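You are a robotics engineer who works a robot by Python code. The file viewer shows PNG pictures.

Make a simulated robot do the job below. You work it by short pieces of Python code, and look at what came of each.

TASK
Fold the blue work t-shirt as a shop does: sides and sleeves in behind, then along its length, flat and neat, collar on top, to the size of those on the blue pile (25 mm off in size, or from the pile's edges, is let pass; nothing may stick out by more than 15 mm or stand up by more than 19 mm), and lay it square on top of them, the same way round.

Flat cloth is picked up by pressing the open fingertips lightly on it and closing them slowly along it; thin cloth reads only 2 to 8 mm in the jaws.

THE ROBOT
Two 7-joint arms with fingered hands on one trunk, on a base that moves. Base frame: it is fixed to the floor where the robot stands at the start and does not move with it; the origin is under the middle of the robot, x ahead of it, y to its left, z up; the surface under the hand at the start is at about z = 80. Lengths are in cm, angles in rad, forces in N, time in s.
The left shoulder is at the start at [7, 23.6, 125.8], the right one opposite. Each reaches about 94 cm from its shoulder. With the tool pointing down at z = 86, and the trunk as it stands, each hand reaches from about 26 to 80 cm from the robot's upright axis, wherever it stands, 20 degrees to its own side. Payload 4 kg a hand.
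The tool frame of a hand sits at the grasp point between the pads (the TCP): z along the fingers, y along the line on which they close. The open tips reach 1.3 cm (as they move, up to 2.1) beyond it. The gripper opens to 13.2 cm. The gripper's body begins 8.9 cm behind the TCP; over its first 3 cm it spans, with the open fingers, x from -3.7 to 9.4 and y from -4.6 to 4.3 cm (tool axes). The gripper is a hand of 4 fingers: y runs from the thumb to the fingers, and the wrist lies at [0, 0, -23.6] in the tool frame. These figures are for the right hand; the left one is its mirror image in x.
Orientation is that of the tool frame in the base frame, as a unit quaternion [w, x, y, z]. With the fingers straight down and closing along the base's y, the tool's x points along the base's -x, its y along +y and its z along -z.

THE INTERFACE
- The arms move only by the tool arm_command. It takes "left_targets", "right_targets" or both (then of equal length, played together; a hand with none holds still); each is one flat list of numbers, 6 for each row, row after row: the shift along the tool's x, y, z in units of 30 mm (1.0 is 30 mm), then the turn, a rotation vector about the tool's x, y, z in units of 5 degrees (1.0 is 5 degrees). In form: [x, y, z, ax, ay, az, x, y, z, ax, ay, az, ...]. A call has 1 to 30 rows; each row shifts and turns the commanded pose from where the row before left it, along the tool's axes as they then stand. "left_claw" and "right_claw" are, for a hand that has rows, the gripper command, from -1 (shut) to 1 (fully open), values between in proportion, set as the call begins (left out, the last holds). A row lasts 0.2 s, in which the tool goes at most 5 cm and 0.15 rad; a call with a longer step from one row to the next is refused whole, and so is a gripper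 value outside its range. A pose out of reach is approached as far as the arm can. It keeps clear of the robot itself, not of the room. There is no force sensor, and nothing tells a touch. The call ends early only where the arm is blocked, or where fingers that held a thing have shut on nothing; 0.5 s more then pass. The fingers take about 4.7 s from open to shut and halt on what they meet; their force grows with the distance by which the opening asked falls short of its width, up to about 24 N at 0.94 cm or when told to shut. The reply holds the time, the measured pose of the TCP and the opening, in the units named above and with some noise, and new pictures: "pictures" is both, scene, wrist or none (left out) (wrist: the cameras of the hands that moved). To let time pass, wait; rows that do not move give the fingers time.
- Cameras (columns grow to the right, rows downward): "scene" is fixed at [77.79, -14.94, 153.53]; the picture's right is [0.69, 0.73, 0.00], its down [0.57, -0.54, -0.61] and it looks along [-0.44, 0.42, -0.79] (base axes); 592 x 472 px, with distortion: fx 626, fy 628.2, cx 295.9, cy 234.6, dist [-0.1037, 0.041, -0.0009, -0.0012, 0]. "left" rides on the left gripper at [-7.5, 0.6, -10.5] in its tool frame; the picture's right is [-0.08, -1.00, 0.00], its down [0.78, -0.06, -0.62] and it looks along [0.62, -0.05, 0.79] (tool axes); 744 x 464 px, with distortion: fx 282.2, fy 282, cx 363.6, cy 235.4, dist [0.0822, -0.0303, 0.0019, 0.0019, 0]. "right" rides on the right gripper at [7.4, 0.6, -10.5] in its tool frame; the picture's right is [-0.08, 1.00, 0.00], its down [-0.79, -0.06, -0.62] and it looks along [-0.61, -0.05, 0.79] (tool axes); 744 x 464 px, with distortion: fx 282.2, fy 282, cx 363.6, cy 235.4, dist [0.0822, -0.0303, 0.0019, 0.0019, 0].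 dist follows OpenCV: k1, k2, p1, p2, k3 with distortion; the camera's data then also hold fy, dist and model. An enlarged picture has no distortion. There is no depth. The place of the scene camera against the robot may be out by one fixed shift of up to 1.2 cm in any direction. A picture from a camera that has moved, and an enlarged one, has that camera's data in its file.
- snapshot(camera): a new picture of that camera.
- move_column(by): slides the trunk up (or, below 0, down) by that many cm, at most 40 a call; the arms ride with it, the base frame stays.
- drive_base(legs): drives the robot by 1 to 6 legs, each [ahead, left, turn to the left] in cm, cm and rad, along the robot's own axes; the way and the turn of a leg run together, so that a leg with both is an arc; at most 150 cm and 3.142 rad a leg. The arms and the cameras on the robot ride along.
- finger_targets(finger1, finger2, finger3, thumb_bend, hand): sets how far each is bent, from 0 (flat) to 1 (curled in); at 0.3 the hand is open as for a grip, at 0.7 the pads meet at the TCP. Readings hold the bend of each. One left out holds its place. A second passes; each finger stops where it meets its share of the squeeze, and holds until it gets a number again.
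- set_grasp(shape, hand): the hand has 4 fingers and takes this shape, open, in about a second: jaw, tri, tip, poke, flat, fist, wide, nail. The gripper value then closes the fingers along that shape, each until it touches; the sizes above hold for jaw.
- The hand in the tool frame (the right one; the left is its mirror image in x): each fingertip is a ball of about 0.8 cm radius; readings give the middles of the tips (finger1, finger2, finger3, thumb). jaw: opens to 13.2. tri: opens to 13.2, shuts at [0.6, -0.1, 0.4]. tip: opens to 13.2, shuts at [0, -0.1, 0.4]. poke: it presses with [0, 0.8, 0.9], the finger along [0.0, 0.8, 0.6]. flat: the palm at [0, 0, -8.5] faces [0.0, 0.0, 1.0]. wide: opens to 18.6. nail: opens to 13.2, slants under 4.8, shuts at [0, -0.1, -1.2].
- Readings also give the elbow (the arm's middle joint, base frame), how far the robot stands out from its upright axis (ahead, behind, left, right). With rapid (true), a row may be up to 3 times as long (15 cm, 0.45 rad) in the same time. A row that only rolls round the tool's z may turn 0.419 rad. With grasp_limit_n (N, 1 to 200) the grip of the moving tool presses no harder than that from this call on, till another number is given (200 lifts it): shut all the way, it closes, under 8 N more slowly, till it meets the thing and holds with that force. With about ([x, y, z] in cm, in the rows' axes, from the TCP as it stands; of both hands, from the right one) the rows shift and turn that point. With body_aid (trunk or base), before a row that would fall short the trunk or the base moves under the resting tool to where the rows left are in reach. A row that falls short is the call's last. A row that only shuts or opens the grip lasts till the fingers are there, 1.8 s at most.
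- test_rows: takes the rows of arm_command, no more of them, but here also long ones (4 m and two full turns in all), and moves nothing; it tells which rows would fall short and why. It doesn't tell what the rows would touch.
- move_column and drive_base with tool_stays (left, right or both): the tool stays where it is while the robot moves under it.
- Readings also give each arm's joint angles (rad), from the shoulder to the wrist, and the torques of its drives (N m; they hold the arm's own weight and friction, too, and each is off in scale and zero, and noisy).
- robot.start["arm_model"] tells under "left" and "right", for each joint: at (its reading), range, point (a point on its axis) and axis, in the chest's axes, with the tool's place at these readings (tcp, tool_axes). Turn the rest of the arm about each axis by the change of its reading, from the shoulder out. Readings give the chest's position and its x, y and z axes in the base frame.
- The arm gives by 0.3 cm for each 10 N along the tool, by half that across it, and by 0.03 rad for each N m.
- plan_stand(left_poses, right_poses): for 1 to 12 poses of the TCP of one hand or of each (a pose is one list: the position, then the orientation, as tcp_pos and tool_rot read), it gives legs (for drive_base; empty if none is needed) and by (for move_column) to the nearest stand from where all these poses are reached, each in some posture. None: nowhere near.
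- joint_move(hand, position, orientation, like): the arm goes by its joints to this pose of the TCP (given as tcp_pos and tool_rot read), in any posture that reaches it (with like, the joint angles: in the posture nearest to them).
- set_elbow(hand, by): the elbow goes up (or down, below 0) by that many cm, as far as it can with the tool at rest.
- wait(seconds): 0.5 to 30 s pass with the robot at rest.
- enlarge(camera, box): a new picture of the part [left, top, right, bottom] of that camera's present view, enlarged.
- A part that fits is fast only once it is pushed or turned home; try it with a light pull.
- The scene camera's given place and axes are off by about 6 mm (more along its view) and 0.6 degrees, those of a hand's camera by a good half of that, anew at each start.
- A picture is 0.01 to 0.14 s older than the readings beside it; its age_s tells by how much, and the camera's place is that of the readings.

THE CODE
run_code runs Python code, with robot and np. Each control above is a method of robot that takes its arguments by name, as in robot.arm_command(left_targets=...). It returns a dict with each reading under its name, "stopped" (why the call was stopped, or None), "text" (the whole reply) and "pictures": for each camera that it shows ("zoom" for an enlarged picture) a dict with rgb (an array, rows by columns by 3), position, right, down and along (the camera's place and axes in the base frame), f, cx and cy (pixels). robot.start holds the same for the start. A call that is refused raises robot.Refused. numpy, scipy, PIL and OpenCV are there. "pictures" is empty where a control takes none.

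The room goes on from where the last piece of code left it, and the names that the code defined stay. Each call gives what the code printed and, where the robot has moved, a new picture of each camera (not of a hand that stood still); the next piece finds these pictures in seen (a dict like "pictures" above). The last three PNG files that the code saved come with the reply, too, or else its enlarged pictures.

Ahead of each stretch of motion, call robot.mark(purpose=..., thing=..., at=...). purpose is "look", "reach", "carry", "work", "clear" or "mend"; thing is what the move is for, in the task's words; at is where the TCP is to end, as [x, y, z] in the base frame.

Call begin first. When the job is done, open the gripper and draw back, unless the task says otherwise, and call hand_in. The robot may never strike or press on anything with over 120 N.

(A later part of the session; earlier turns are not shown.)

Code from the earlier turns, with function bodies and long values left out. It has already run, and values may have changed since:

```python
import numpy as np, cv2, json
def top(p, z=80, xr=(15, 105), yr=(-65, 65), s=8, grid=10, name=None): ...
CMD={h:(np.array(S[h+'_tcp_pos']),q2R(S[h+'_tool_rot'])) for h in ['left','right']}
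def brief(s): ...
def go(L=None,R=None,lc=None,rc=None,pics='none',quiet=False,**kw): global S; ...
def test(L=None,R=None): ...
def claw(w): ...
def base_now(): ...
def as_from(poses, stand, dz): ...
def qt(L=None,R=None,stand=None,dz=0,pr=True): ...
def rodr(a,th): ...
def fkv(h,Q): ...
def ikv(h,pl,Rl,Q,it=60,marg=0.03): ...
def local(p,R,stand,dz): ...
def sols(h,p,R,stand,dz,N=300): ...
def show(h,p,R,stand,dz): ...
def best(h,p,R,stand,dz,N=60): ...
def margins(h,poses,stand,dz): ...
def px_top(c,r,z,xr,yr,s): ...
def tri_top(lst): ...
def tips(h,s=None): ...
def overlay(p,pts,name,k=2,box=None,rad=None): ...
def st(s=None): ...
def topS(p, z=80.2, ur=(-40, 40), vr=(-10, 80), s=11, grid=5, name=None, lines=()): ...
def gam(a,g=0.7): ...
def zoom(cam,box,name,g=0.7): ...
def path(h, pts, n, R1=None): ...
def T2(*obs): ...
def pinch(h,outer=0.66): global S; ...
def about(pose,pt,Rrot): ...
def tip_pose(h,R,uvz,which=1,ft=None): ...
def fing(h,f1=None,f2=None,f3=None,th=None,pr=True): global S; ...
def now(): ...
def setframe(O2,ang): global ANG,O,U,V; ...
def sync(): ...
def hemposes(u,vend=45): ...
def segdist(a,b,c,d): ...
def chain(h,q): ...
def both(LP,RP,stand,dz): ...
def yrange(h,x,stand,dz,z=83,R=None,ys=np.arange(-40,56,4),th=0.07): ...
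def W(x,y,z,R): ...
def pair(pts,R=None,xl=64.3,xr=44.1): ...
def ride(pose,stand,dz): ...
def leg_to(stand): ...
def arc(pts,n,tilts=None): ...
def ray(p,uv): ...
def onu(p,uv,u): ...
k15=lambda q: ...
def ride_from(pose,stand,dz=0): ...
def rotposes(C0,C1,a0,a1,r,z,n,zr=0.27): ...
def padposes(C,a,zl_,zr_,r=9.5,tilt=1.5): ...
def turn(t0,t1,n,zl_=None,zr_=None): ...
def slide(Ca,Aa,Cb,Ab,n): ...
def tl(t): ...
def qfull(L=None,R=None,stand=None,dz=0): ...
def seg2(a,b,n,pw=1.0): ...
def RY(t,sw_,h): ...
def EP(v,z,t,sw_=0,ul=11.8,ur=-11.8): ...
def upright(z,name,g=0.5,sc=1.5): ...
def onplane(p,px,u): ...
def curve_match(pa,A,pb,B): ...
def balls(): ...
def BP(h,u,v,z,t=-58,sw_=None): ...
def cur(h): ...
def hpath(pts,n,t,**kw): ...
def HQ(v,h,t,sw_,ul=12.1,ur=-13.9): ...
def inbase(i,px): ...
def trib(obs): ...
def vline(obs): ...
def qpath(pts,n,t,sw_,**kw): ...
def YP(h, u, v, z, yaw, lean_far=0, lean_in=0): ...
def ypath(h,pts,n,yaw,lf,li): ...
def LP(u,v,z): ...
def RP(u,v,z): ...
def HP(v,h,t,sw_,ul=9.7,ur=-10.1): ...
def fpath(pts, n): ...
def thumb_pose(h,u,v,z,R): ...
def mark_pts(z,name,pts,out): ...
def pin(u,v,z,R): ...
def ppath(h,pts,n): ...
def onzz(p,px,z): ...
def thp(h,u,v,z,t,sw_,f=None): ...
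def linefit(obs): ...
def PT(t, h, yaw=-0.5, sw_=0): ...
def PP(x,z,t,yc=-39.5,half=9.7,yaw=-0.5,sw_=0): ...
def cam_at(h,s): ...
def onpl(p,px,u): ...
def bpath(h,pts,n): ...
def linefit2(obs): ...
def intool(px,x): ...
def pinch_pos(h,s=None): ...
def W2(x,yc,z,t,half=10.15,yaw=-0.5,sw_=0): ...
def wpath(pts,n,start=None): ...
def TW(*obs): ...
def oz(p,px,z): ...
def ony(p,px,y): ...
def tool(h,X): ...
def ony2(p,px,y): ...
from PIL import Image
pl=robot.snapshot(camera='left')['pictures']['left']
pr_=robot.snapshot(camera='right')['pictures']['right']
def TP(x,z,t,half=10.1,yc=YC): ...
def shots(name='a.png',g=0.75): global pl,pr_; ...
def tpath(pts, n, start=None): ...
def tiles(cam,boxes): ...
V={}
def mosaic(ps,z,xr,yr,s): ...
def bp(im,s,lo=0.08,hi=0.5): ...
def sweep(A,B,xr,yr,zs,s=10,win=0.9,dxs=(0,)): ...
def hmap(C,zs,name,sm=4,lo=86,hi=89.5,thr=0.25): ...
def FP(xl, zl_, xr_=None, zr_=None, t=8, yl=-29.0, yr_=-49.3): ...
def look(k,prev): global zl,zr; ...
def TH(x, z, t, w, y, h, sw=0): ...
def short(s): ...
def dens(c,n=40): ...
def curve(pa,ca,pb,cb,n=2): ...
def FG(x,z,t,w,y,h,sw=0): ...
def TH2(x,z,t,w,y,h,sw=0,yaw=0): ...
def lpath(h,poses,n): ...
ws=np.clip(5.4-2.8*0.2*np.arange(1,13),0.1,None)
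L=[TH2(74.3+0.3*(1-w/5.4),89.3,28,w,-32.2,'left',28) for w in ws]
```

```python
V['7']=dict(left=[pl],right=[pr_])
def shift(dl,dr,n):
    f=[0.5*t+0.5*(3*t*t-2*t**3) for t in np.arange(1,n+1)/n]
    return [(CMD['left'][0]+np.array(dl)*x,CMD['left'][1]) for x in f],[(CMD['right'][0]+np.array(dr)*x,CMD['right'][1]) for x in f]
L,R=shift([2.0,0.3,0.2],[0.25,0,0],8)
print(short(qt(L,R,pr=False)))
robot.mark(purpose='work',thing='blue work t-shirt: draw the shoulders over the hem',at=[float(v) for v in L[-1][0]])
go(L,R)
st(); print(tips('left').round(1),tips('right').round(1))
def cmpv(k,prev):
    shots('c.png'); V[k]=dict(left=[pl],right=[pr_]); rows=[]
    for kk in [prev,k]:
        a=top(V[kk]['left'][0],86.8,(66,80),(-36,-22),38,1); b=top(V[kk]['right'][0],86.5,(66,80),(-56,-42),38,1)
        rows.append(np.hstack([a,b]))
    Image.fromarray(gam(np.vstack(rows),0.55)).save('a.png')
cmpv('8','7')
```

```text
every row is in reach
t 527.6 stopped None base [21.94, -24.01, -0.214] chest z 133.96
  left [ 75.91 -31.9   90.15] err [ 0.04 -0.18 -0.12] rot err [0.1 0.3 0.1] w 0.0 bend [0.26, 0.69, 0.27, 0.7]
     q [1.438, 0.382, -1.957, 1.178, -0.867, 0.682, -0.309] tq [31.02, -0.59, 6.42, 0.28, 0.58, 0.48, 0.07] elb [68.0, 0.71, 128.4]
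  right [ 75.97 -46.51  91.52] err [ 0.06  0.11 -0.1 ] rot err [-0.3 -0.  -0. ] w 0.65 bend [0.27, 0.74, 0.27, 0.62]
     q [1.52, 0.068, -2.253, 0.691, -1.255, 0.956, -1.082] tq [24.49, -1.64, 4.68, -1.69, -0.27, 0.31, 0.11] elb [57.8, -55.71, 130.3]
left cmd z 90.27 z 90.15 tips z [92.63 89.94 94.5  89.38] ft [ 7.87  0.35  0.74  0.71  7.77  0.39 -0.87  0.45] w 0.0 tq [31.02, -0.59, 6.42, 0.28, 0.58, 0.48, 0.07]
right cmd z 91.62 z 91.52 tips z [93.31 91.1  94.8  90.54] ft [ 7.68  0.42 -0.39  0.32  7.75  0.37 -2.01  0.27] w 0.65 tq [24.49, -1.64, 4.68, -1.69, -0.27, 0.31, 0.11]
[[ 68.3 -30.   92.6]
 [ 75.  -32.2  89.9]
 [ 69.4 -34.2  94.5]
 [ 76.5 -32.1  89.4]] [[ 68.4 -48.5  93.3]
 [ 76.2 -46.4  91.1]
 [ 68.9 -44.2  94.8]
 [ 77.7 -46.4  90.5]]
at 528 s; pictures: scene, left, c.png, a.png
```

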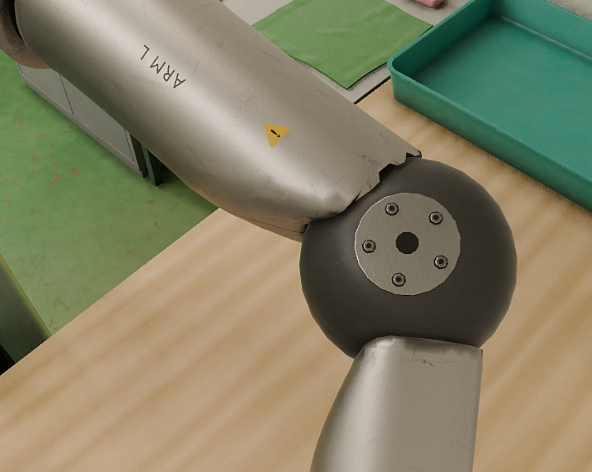

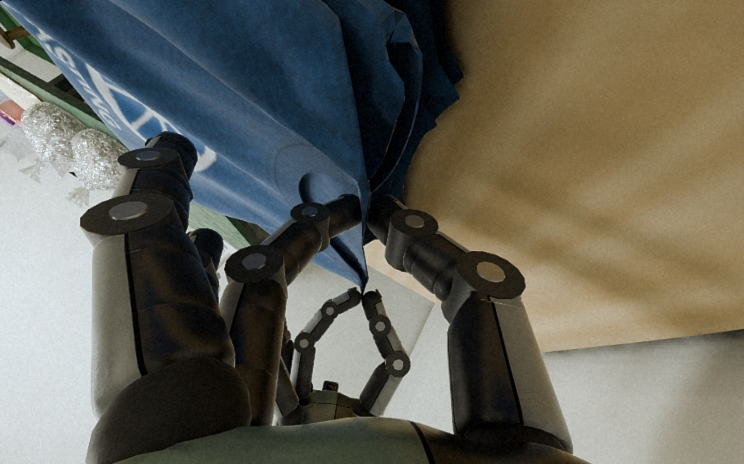

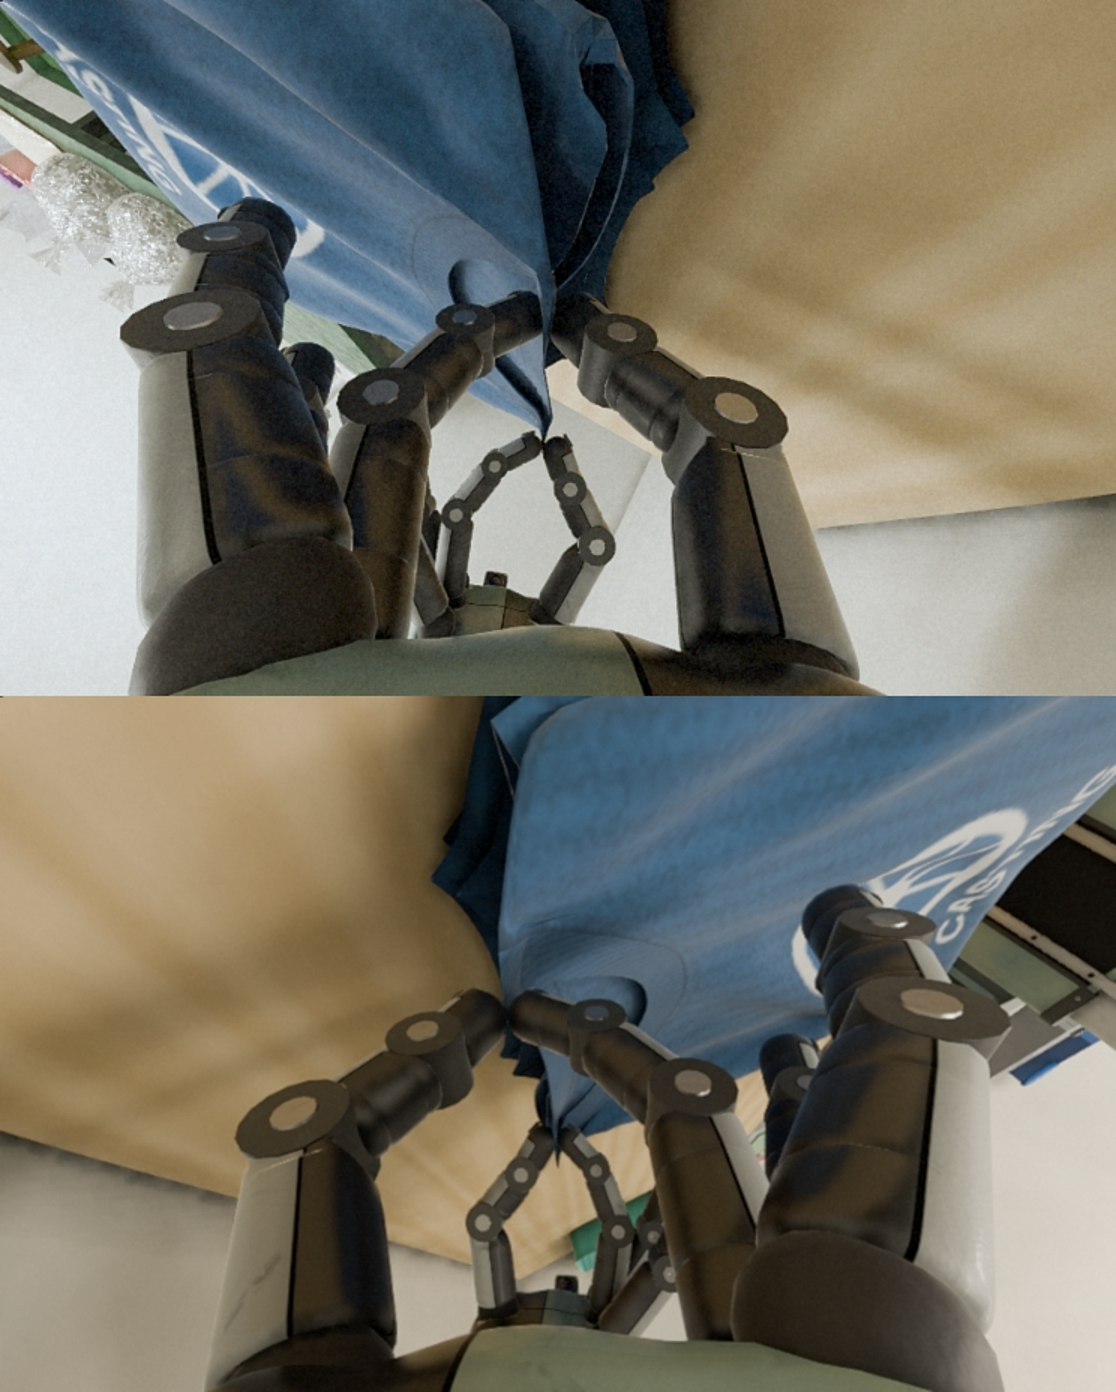

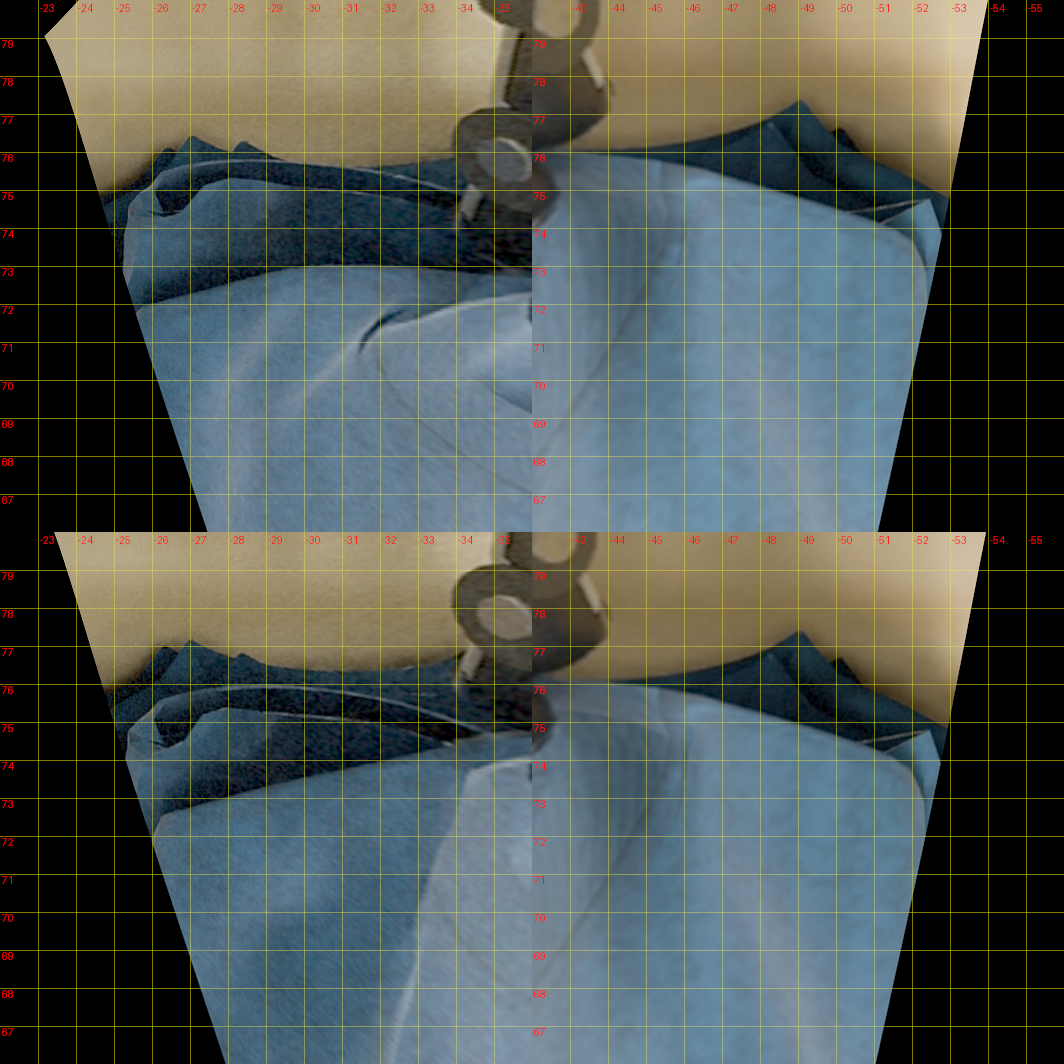

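```python
L,R=shift([1.8,0.2,0.0],[0.35,0,-0.2],8)
print(short(qt(L,R,pr=False)))
go(L,R)
st(); print(tips('left').round(1),tips('right').round(1))
cmpv('9','8')
```

```text
every row is in reach
t 529.4 stopped None base [21.94, -24.01, -0.214] chest z 133.96
  left [ 77.67 -31.66  90.19] err [ 0.   -0.14 -0.08] rot err [0.1 0.3 0.1] w 0.0 bend [0.26, 0.69, 0.27, 0.7]
     q [1.447, 0.344, -1.986, 1.084, -0.876, 0.745, -0.344] tq [32.53, -1.11, 5.75, -1.01, 0.37, 0.5, 0.01] elb [68.1, -0.61, 128.61]
  right [ 76.32 -46.48  91.28] err [ 0.06  0.14 -0.14] rot err [-0.3 -0.1  0.1] w 0.65 bend [0.27, 0.74, 0.27, 0.62]
     q [1.515, 0.044, -2.295, 0.654, -1.239, 0.998, -1.082] tq [23.97, -2.12, 3.91, -2.51, -0.24, 0.47, 0.02] elb [57.89, -54.89, 129.9]
left cmd z 90.27 z 90.19 tips z [92.67 89.98 94.54 89.42] ft [ 7.87  0.35  0.74  0.71  7.77  0.39 -0.87  0.45] w 0.0 tq [32.53, -1.11, 5.75, -1.01, 0.37, 0.5, 0.01]
right cmd z 91.42 z 91.28 tips z [93.07 90.86 94.55 90.3 ] ft [ 7.68  0.42 -0.39  0.32  7.75  0.37 -2.01  0.27] w 0.65 tq [23.97, -2.12, 3.91, -2.51, -0.24, 0.47, 0.02]
[[ 70.1 -29.8  92.7]
 [ 76.7 -32.   90. ]
 [ 71.2 -33.9  94.5]
 [ 78.2 -31.9  89.4]] [[ 68.8 -48.5  93.1]
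 [ 76.6 -46.4  90.9]
 [ 69.3 -44.2  94.6]
 [ 78.1 -46.4  90.3]]
at 530 s; pictures: scene, right, left, c.png, a.png
```

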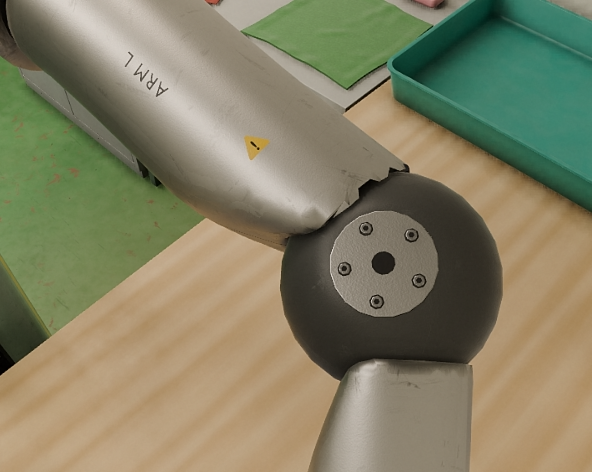

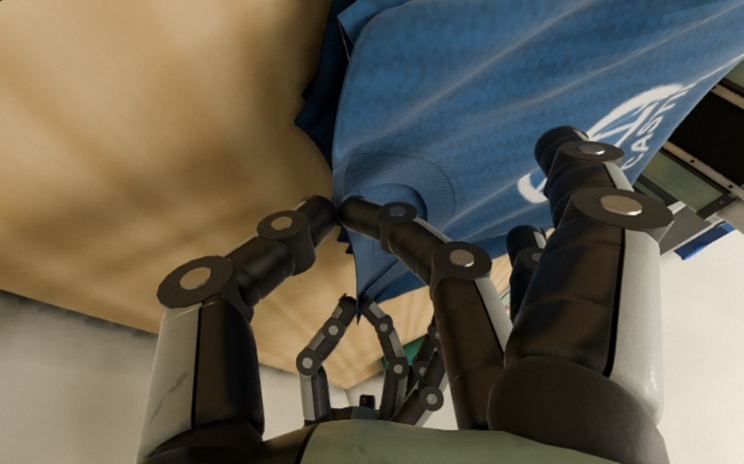

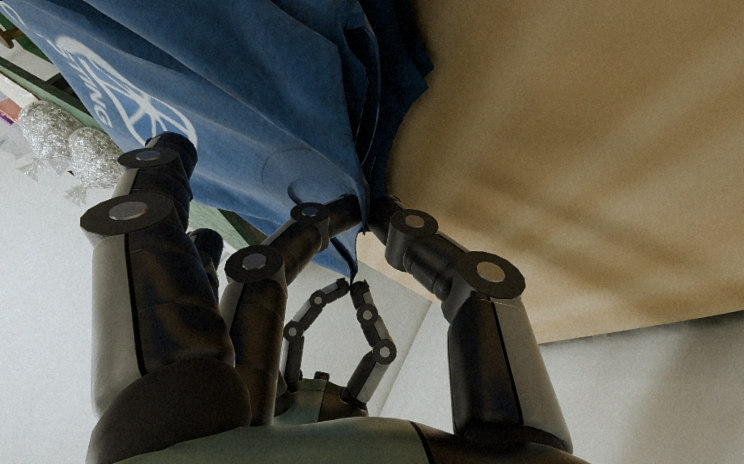

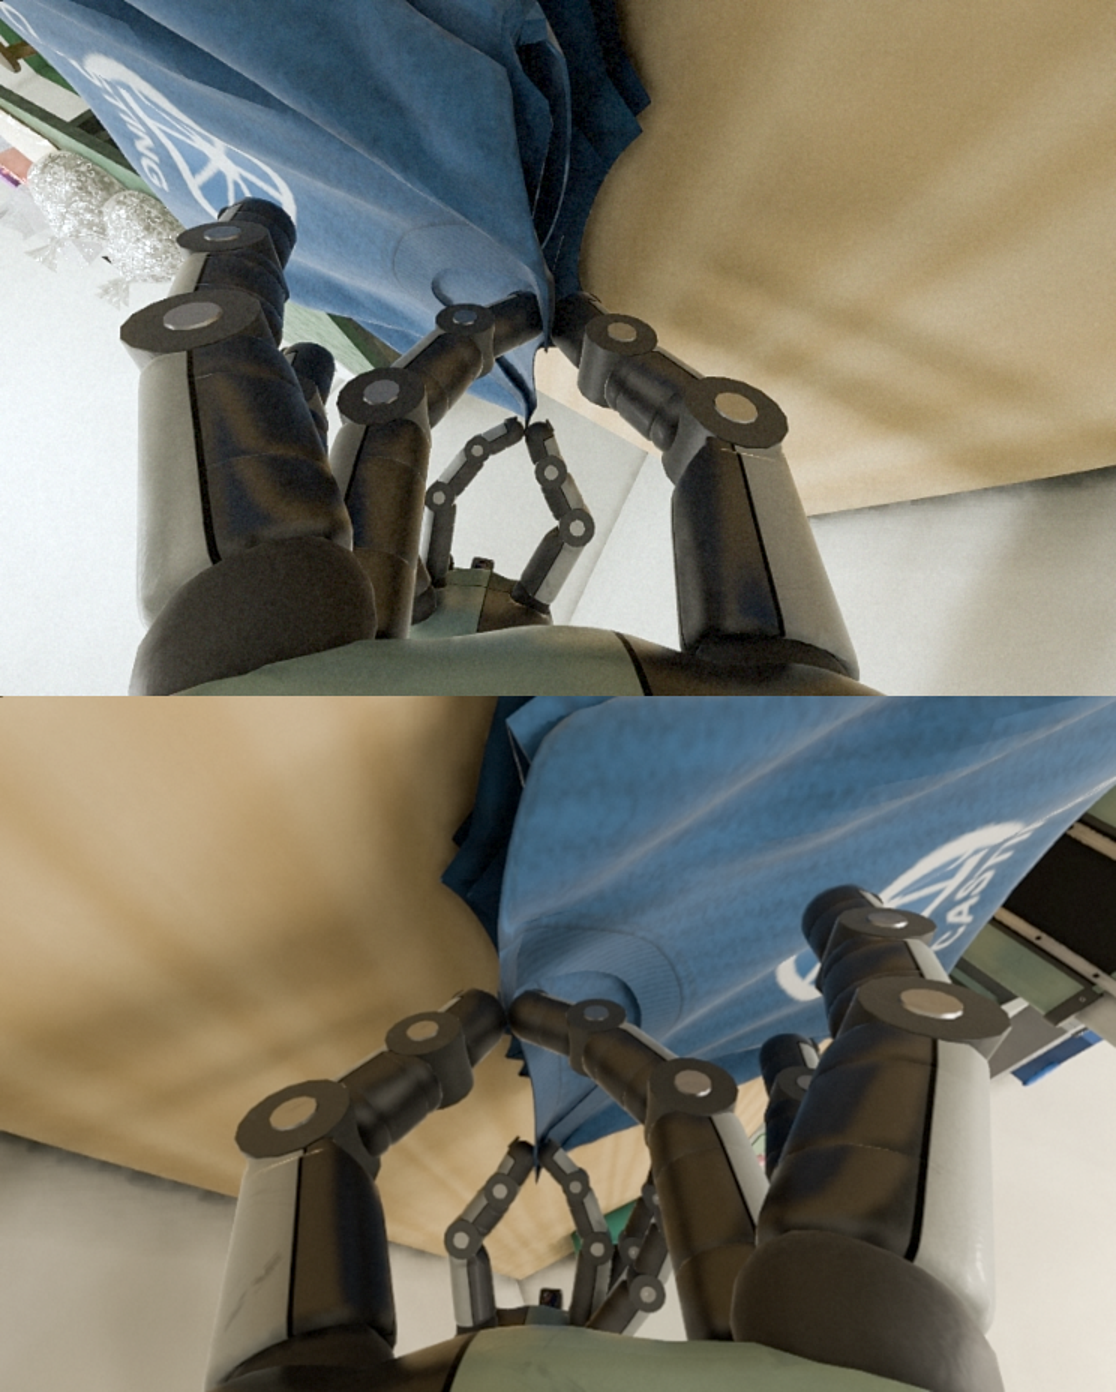

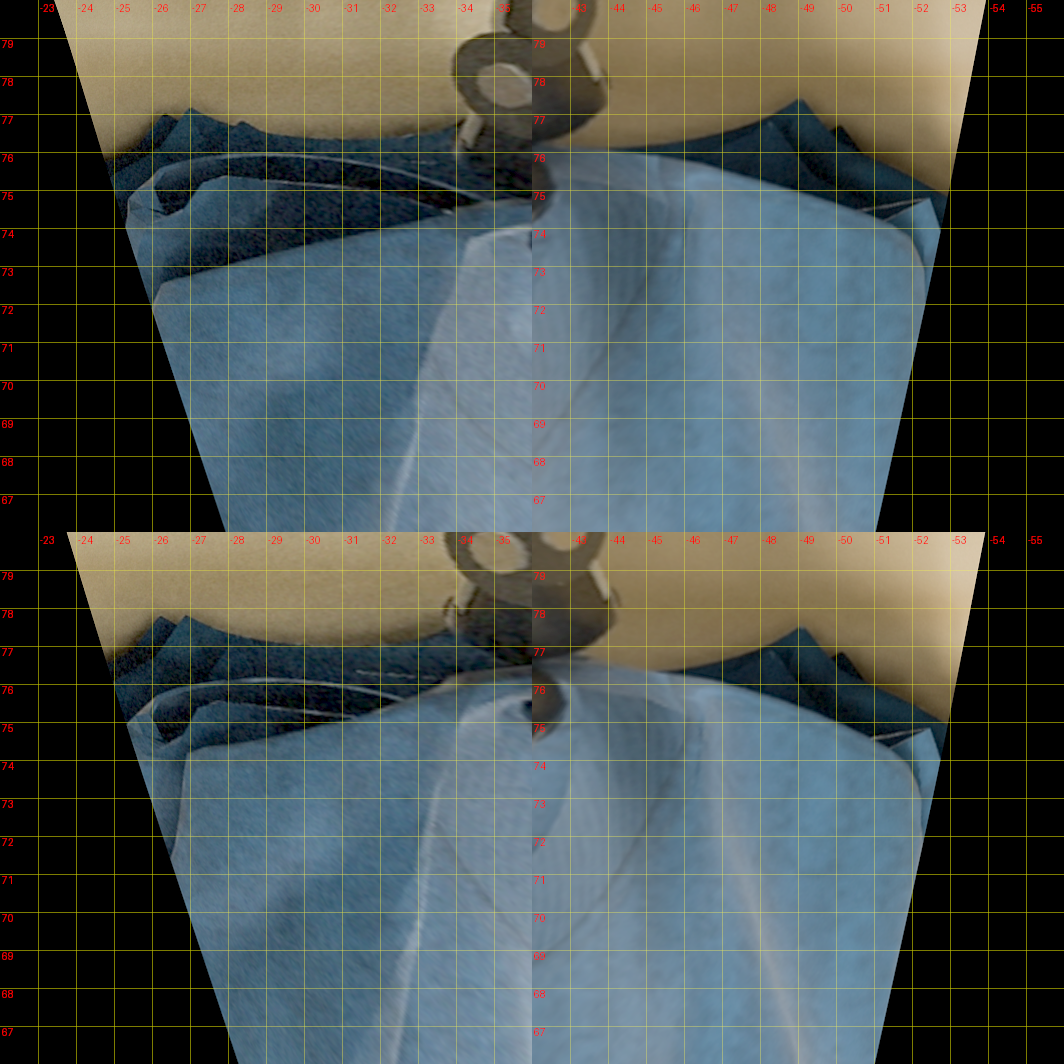

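```python
L,R=shift([0.45,0.1,-2.1],[0.7,-0.1,-3.2],7)
print(short(qt(L,R,pr=False)))
robot.mark(purpose='work',thing='blue work t-shirt: lay the collar down',at=[float(v) for v in L[-1][0]])
go(L,R)
print(tips('left').round(1),tips('right').round(1))
cmpv('10','9')
```

```text
every row is in reach
t 531.5 stopped None base [21.94, -24.01, -0.214] chest z 133.96
  left [ 78.13 -31.56  87.97] err [ 0.01 -0.14 -0.2 ] rot err [0.1 0.2 0. ] w 0.0 bend [0.26, 0.69, 0.27, 0.7]
     q [1.41, 0.302, -2.016, 0.997, -0.853, 0.777, -0.374] tq [32.83, -0.15, 5.63, -0.53, 0.41, 0.38, 0.05] elb [67.9, -1.99, 127.2]
  right [ 76.94 -46.56  88.06] err [-0.02  0.16 -0.16] rot err [-0.  -0.1  0.1] w 0.61 bend [0.27, 0.74, 0.27, 0.62]
     q [1.442, -0.03, -2.456, 0.524, -1.094, 1.138, -1.023] tq [23.5, -2.18, 3.12, -2.65, -0.07, 0.26, 0.01] elb [57.8, -52.72, 127.1]
[[ 70.5 -29.6  90.4]
 [ 77.2 -31.9  87.8]
 [ 71.6 -33.8  92.3]
 [ 78.7 -31.8  87.2]] [[ 69.4 -48.6  89.8]
 [ 77.2 -46.4  87.6]
 [ 69.9 -44.3  91.3]
 [ 78.8 -46.4  87. ]]
at 532 s; pictures: scene, right, left, c.png, a.png
```

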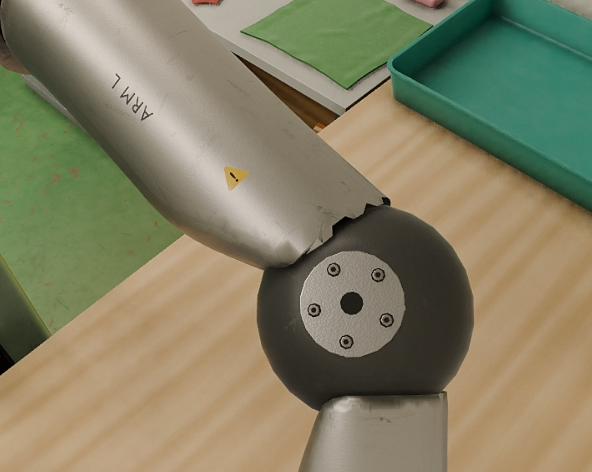

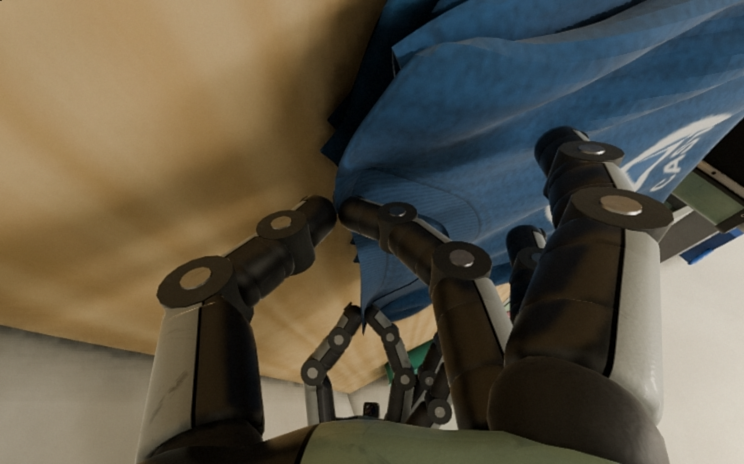

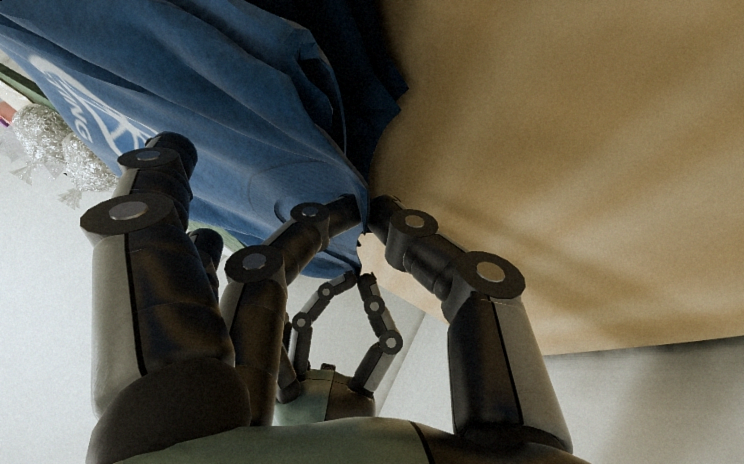

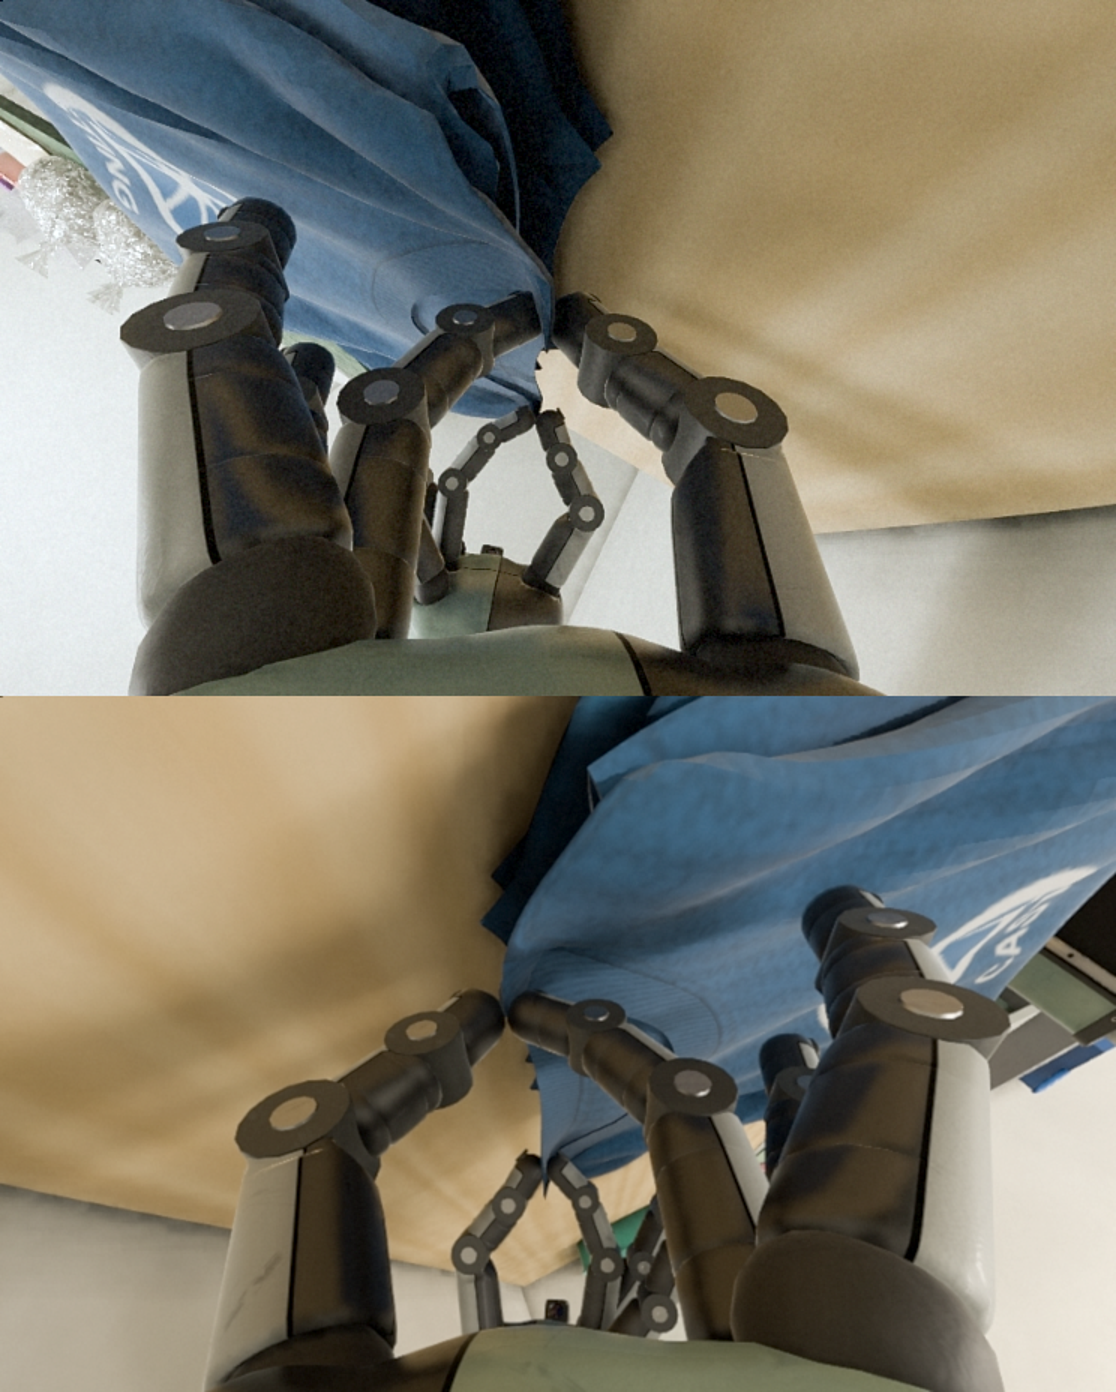

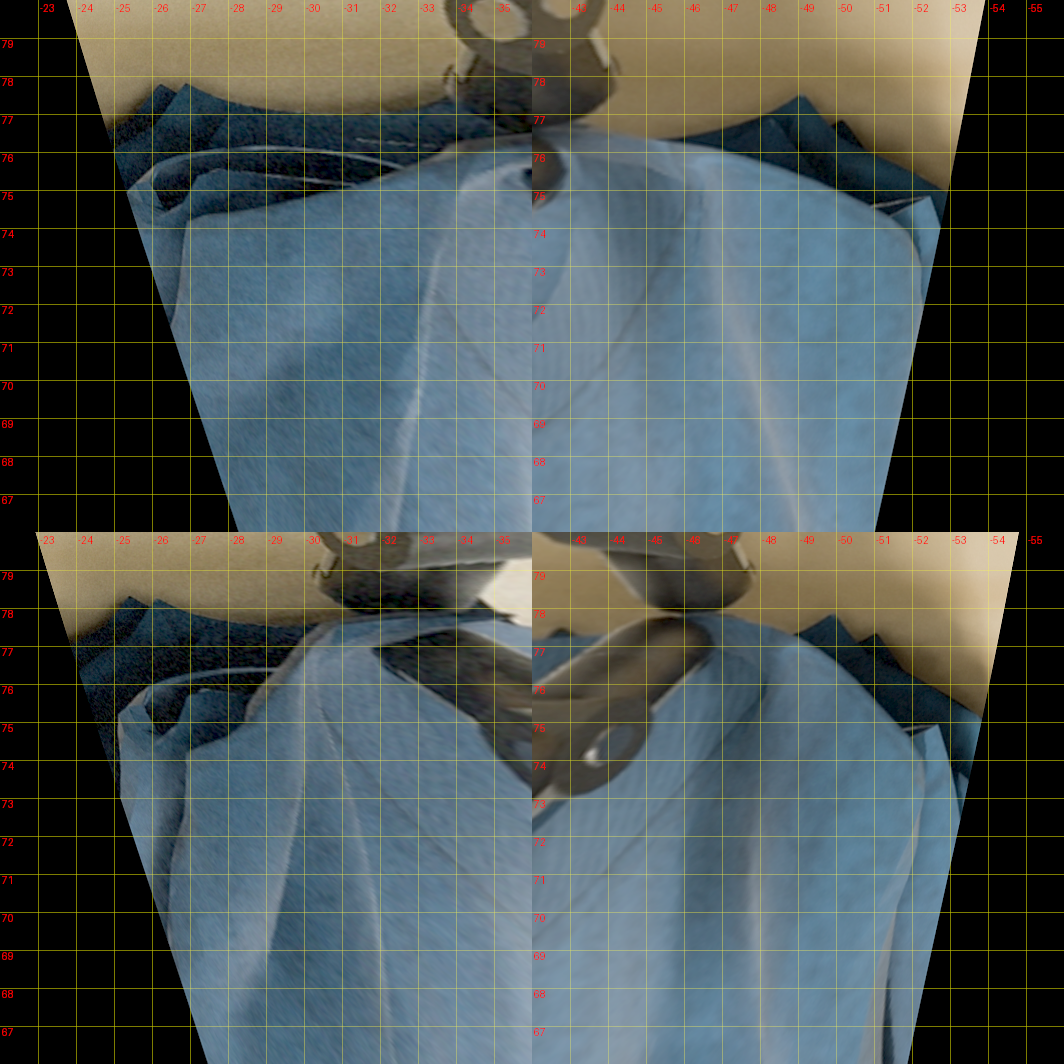

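```python
ws=np.clip(0.0+2.8*0.2*np.arange(0,10),0,4.2)
fx=[0,0,0.05,0.15,0.35,0.6,0.95,1.35,1.75,2.0]; fz=[0,0,0,0,0,0,0,0.1,0.4,1.1]
L=[FG(77.15+dx,88.05+dz,28-1.3*i,w,-31.55,'left',28-0.6*i) for i,(w,dx,dz) in enumerate(zip(ws,fx,fz))]
# right pinch sits 1.1 cm toward the thumb side: the finger springs back to its line as it opens
R=[FG(76.15+min(1,i/3)*1.0+dx*0.8,88.15+dz-min(1,i/3)*0.35,22-1.5*i,w,-46.6,'right',20-0.4*i) for i,(w,dx,dz) in enumerate(zip(ws,fx,fz))]
print(CMD['left'][0],L[0][0],CMD['right'][0],R[0][0])
L2,R2=tpath([[FG(77,93,10,4.2,-30,'left',16),FG(77,93,5,4.2,-48,'right',12)],TP(64,98,0,14)],11,start=[L[-1],R[-1]])
print(short(qt(L+L2,R+R2,pr=False)))
```

```text
[ 78.12 -31.42  88.17] [ 78.06 -31.32  88.06] [ 76.96 -46.72  88.22] [ 77.07 -46.77  88.29]
every row is in reach
at 534 s; pictures: scene
```

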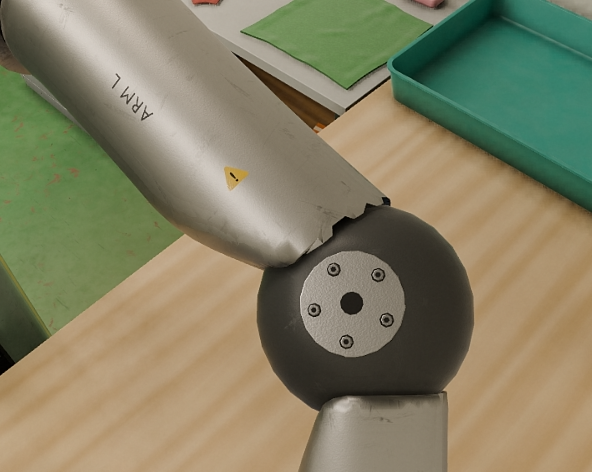

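```python
L=[FG(77.2+dx,88.15+dz,28-0.45*i,w,-31.65,'left',28-0.6*i) for i,(w,dx,dz) in enumerate(zip(ws,fx,fz))]
R=[FG(76.05+min(1,i/3)*1.1+dx*0.8,88.1+dz-min(1,i/3)*0.25,22-0.55*i,w,-46.55,'right',20-0.4*i) for i,(w,dx,dz) in enumerate(zip(ws,fx,fz))]
L2,R2=tpath([[FG(78,93.5,17,4.2,-30.5,'left',18),FG(78,93.5,12,4.2,-47.5,'right',13)],TP(66,98,2,14)],11,start=[L[-1],R[-1]])
s_=qt(L+L2,R+R2,pr=False); print(short(s_))
if 'every row' in s_:
    robot.mark(purpose='clear',thing='blue work t-shirt',at=[float(v) for v in R2[-1][0]])
    go(L,R,lc=claw(4.2),rc=claw(4.2),quiet=True)
    go(L2,R2,lc=claw(11),rc=claw(11))
    shots()
    zl=zoom('left',[150,60,560,400],'b.png',0.6); zr=zoom('right',[190,60,600,400],'c.png',0.65)
```

```text
right hand would fall short: row 4, 6, 8 (row 4: joint 3 at its end (1 is at the shoulder); short by 0.7 cm and 0.017 rad; another posture of the arm reaches the last pos
at 536 s; pictures: scene
```

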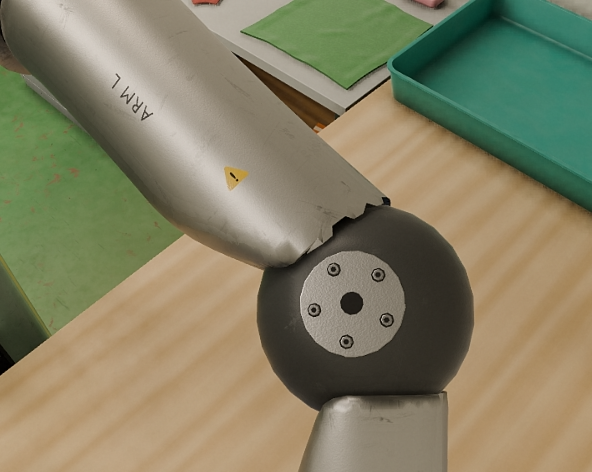

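```python
tr=[21.5,20.5,19.2,18,17,16.2,15.4,14.6,14,13.5]
R=[FG(76.05+min(1,i/3)*1.1+dx*0.8,88.1+dz-min(1,i/3)*0.25,tr[i],w,-46.55,'right',20-1.0*i) for i,(w,dx,dz) in enumerate(zip(ws,fx,fz))]
L2,R2=tpath([[FG(78,93.5,17,4.2,-30.5,'left',18),FG(77.5,93.5,10,4.2,-47.5,'right',9)],TP(66,98,2,14)],11,start=[L[-1],R[-1]])
s_=qt(L+L2,R+R2,pr=False); print(short(s_))
if 'every row' in s_:
    robot.mark(purpose='clear',thing='blue work t-shirt',at=[float(v) for v in R2[-1][0]])
    go(L,R,lc=claw(4.2),rc=claw(4.2),quiet=True)
    go(L2,R2,lc=claw(11),rc=claw(11))
    shots()
    zl=zoom('left',[100,60,560,400],'b.png',0.6); zr=zoom('right',[190,60,650,400],'c.png',0.65)
```

```text
every row is in reach
t 545.3 stopped None base [21.94, -24.01, -0.214] chest z 133.88
  left [ 66.04 -25.13  97.86] err [ 0.04 -0.13 -0.14] rot err [-0.2  0.   0.2] w 10.91 bend [0.0, 0.37, 0.01, 0.37]
     q [1.803, 0.396, -2.007, 2.005, -1.159, 0.084, 0.215] tq [24.96, 0.17, 6.11, -0.49, -0.04, 0.1, 0.03] elb [67.79, 1.32, 140.31]
  right [ 66.05 -52.87  97.87] err [ 0.05  0.13 -0.13] rot err [ 0.2  0.3 -0.2] w 10.98 bend [0.01, 0.37, 0.0, 0.37]
     q [1.794, 0.628, -2.026, 1.873, -1.229, 0.11, -0.562] tq [18.55, -2.97, 8.48, 0.54, 0.0, -0.02, 0.04] elb [48.71, -72.39, 139.1]
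at 545 s; pictures: scene, right, left, a.png, b.png, c.png
```

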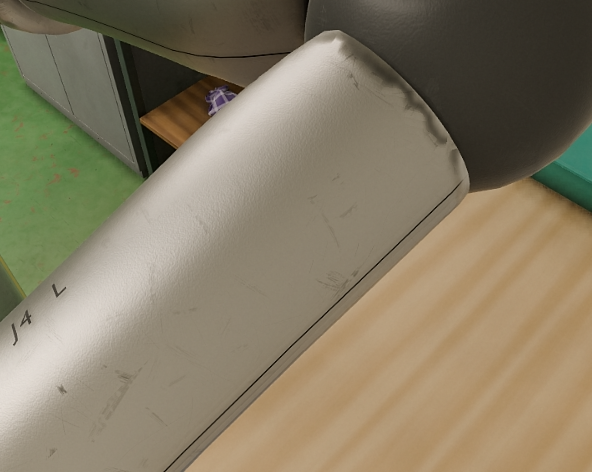

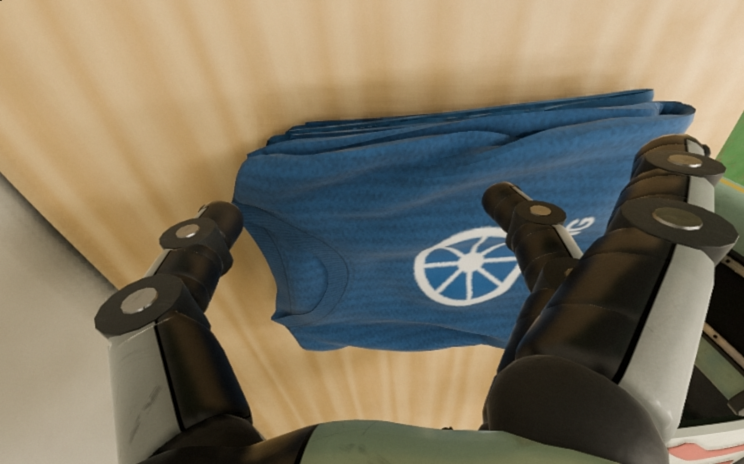

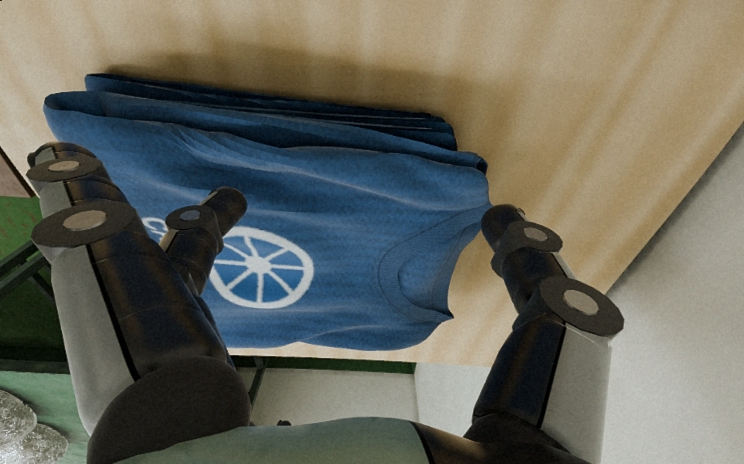

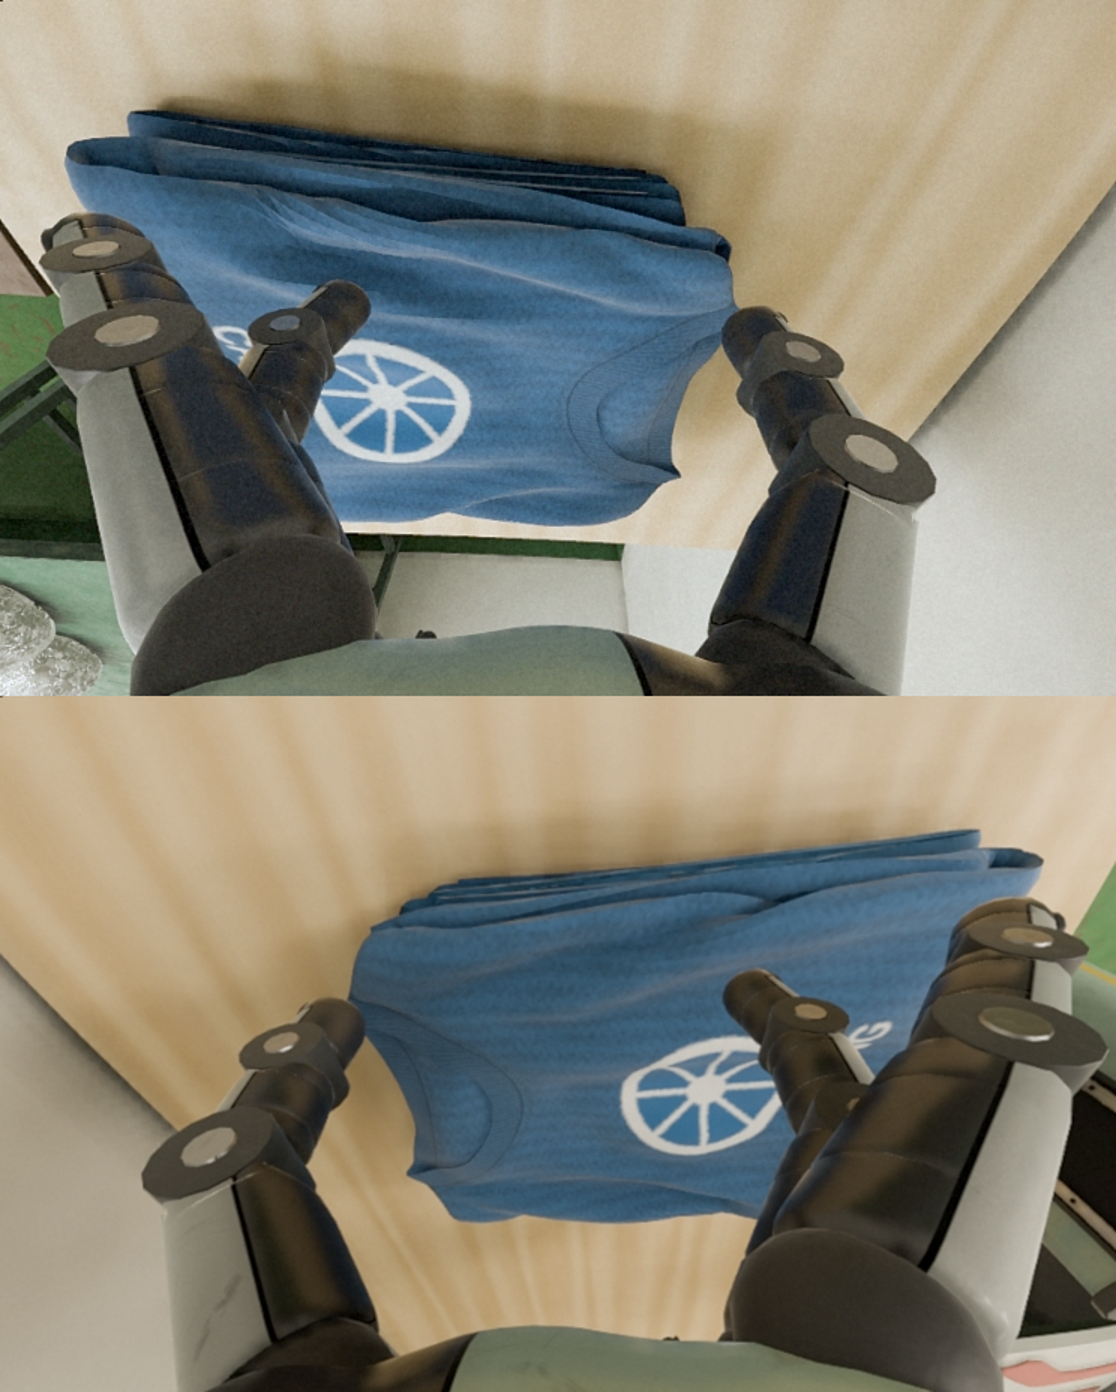

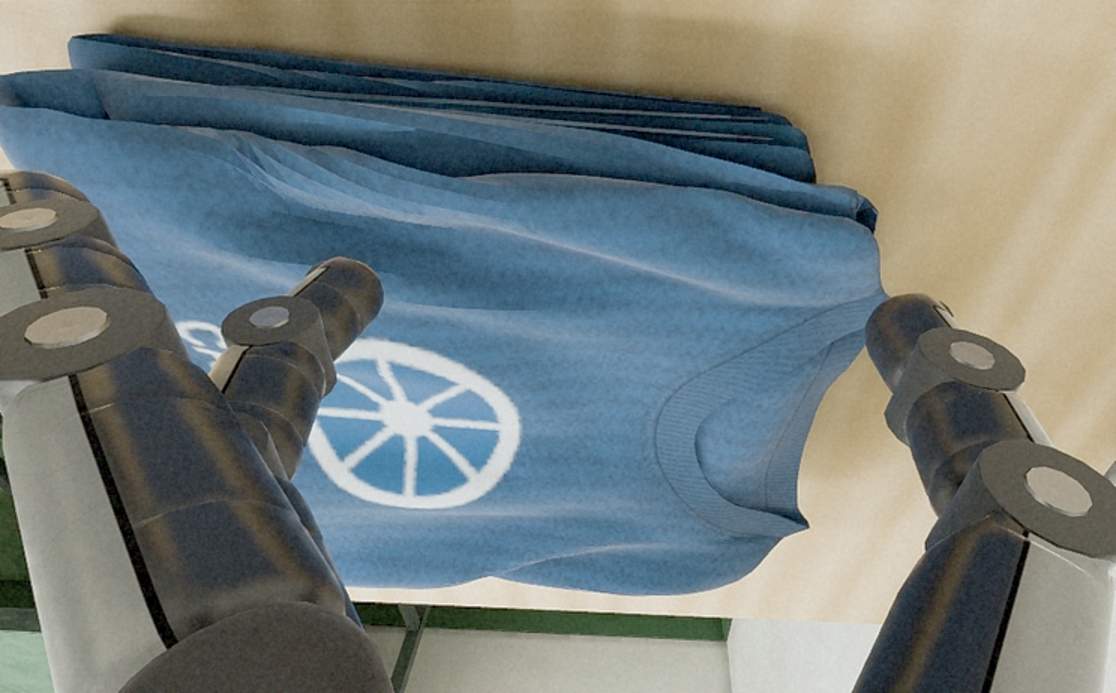

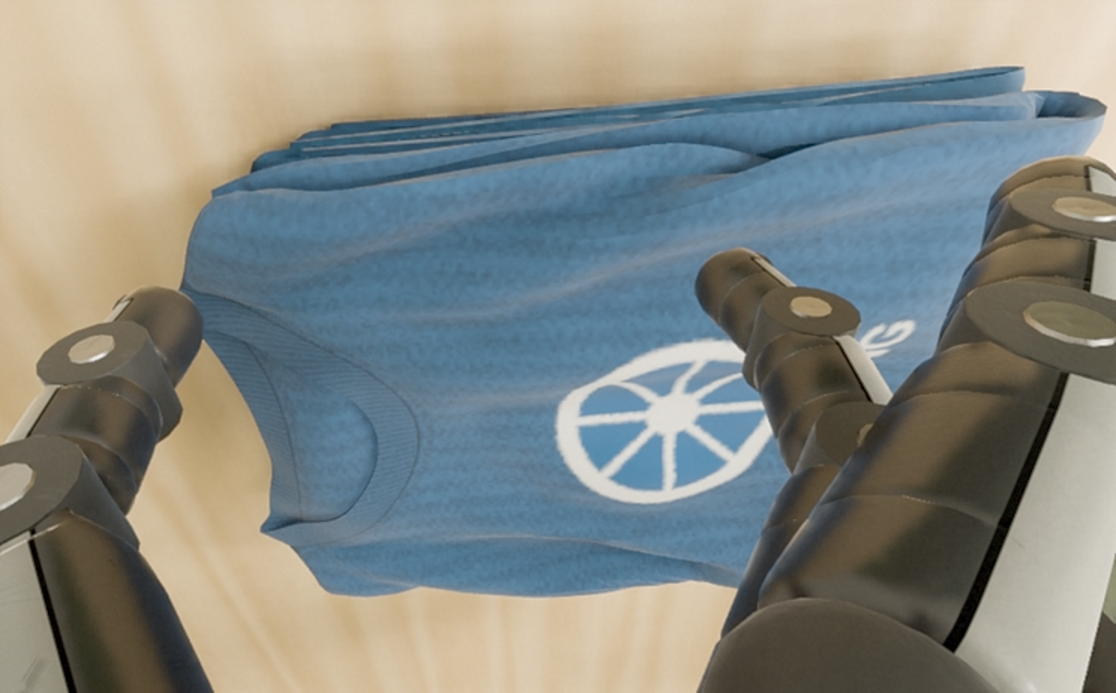

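```python
V['11']=dict(left=[pl,zl],right=[pr_,zr])
a=top(pl,88,(38,84),(-57,-21),16,2); b=top(pr_,88,(38,84),(-57,-21),16,2)
Image.fromarray(gam(np.hstack([a,b]),0.65)).save('a.png')
TL=tiles('left',[[40,70,290,226],[250,90,500,246],[130,200,380,356],[250,200,500,356]]); TR=tiles('right',[[470,70,720,226],[220,90,470,246],[330,200,580,356],[220,200,470,356]])
V['11']['left']+=TL; V['11']['right']+=TR
Image.fromarray(gam(np.vstack([TL[0]['rgb'],TL[1]['rgb']]),0.55)).resize((1116,1392),Image.BICUBIC).save('b.png')
Image.fromarray(gam(np.vstack([TR[0]['rgb'],TR[1]['rgb']]),0.6)).resize((1116,1392),Image.BICUBIC).save('c.png')
print('logo',TW((zl,(406,417)),(zr,(673,414))))
```

```text
logo (array([ 55.7 , -39.09,  87.27]), array([0.07, 0.07]))
at 545 s; pictures: a.png, b.png, c.png
```

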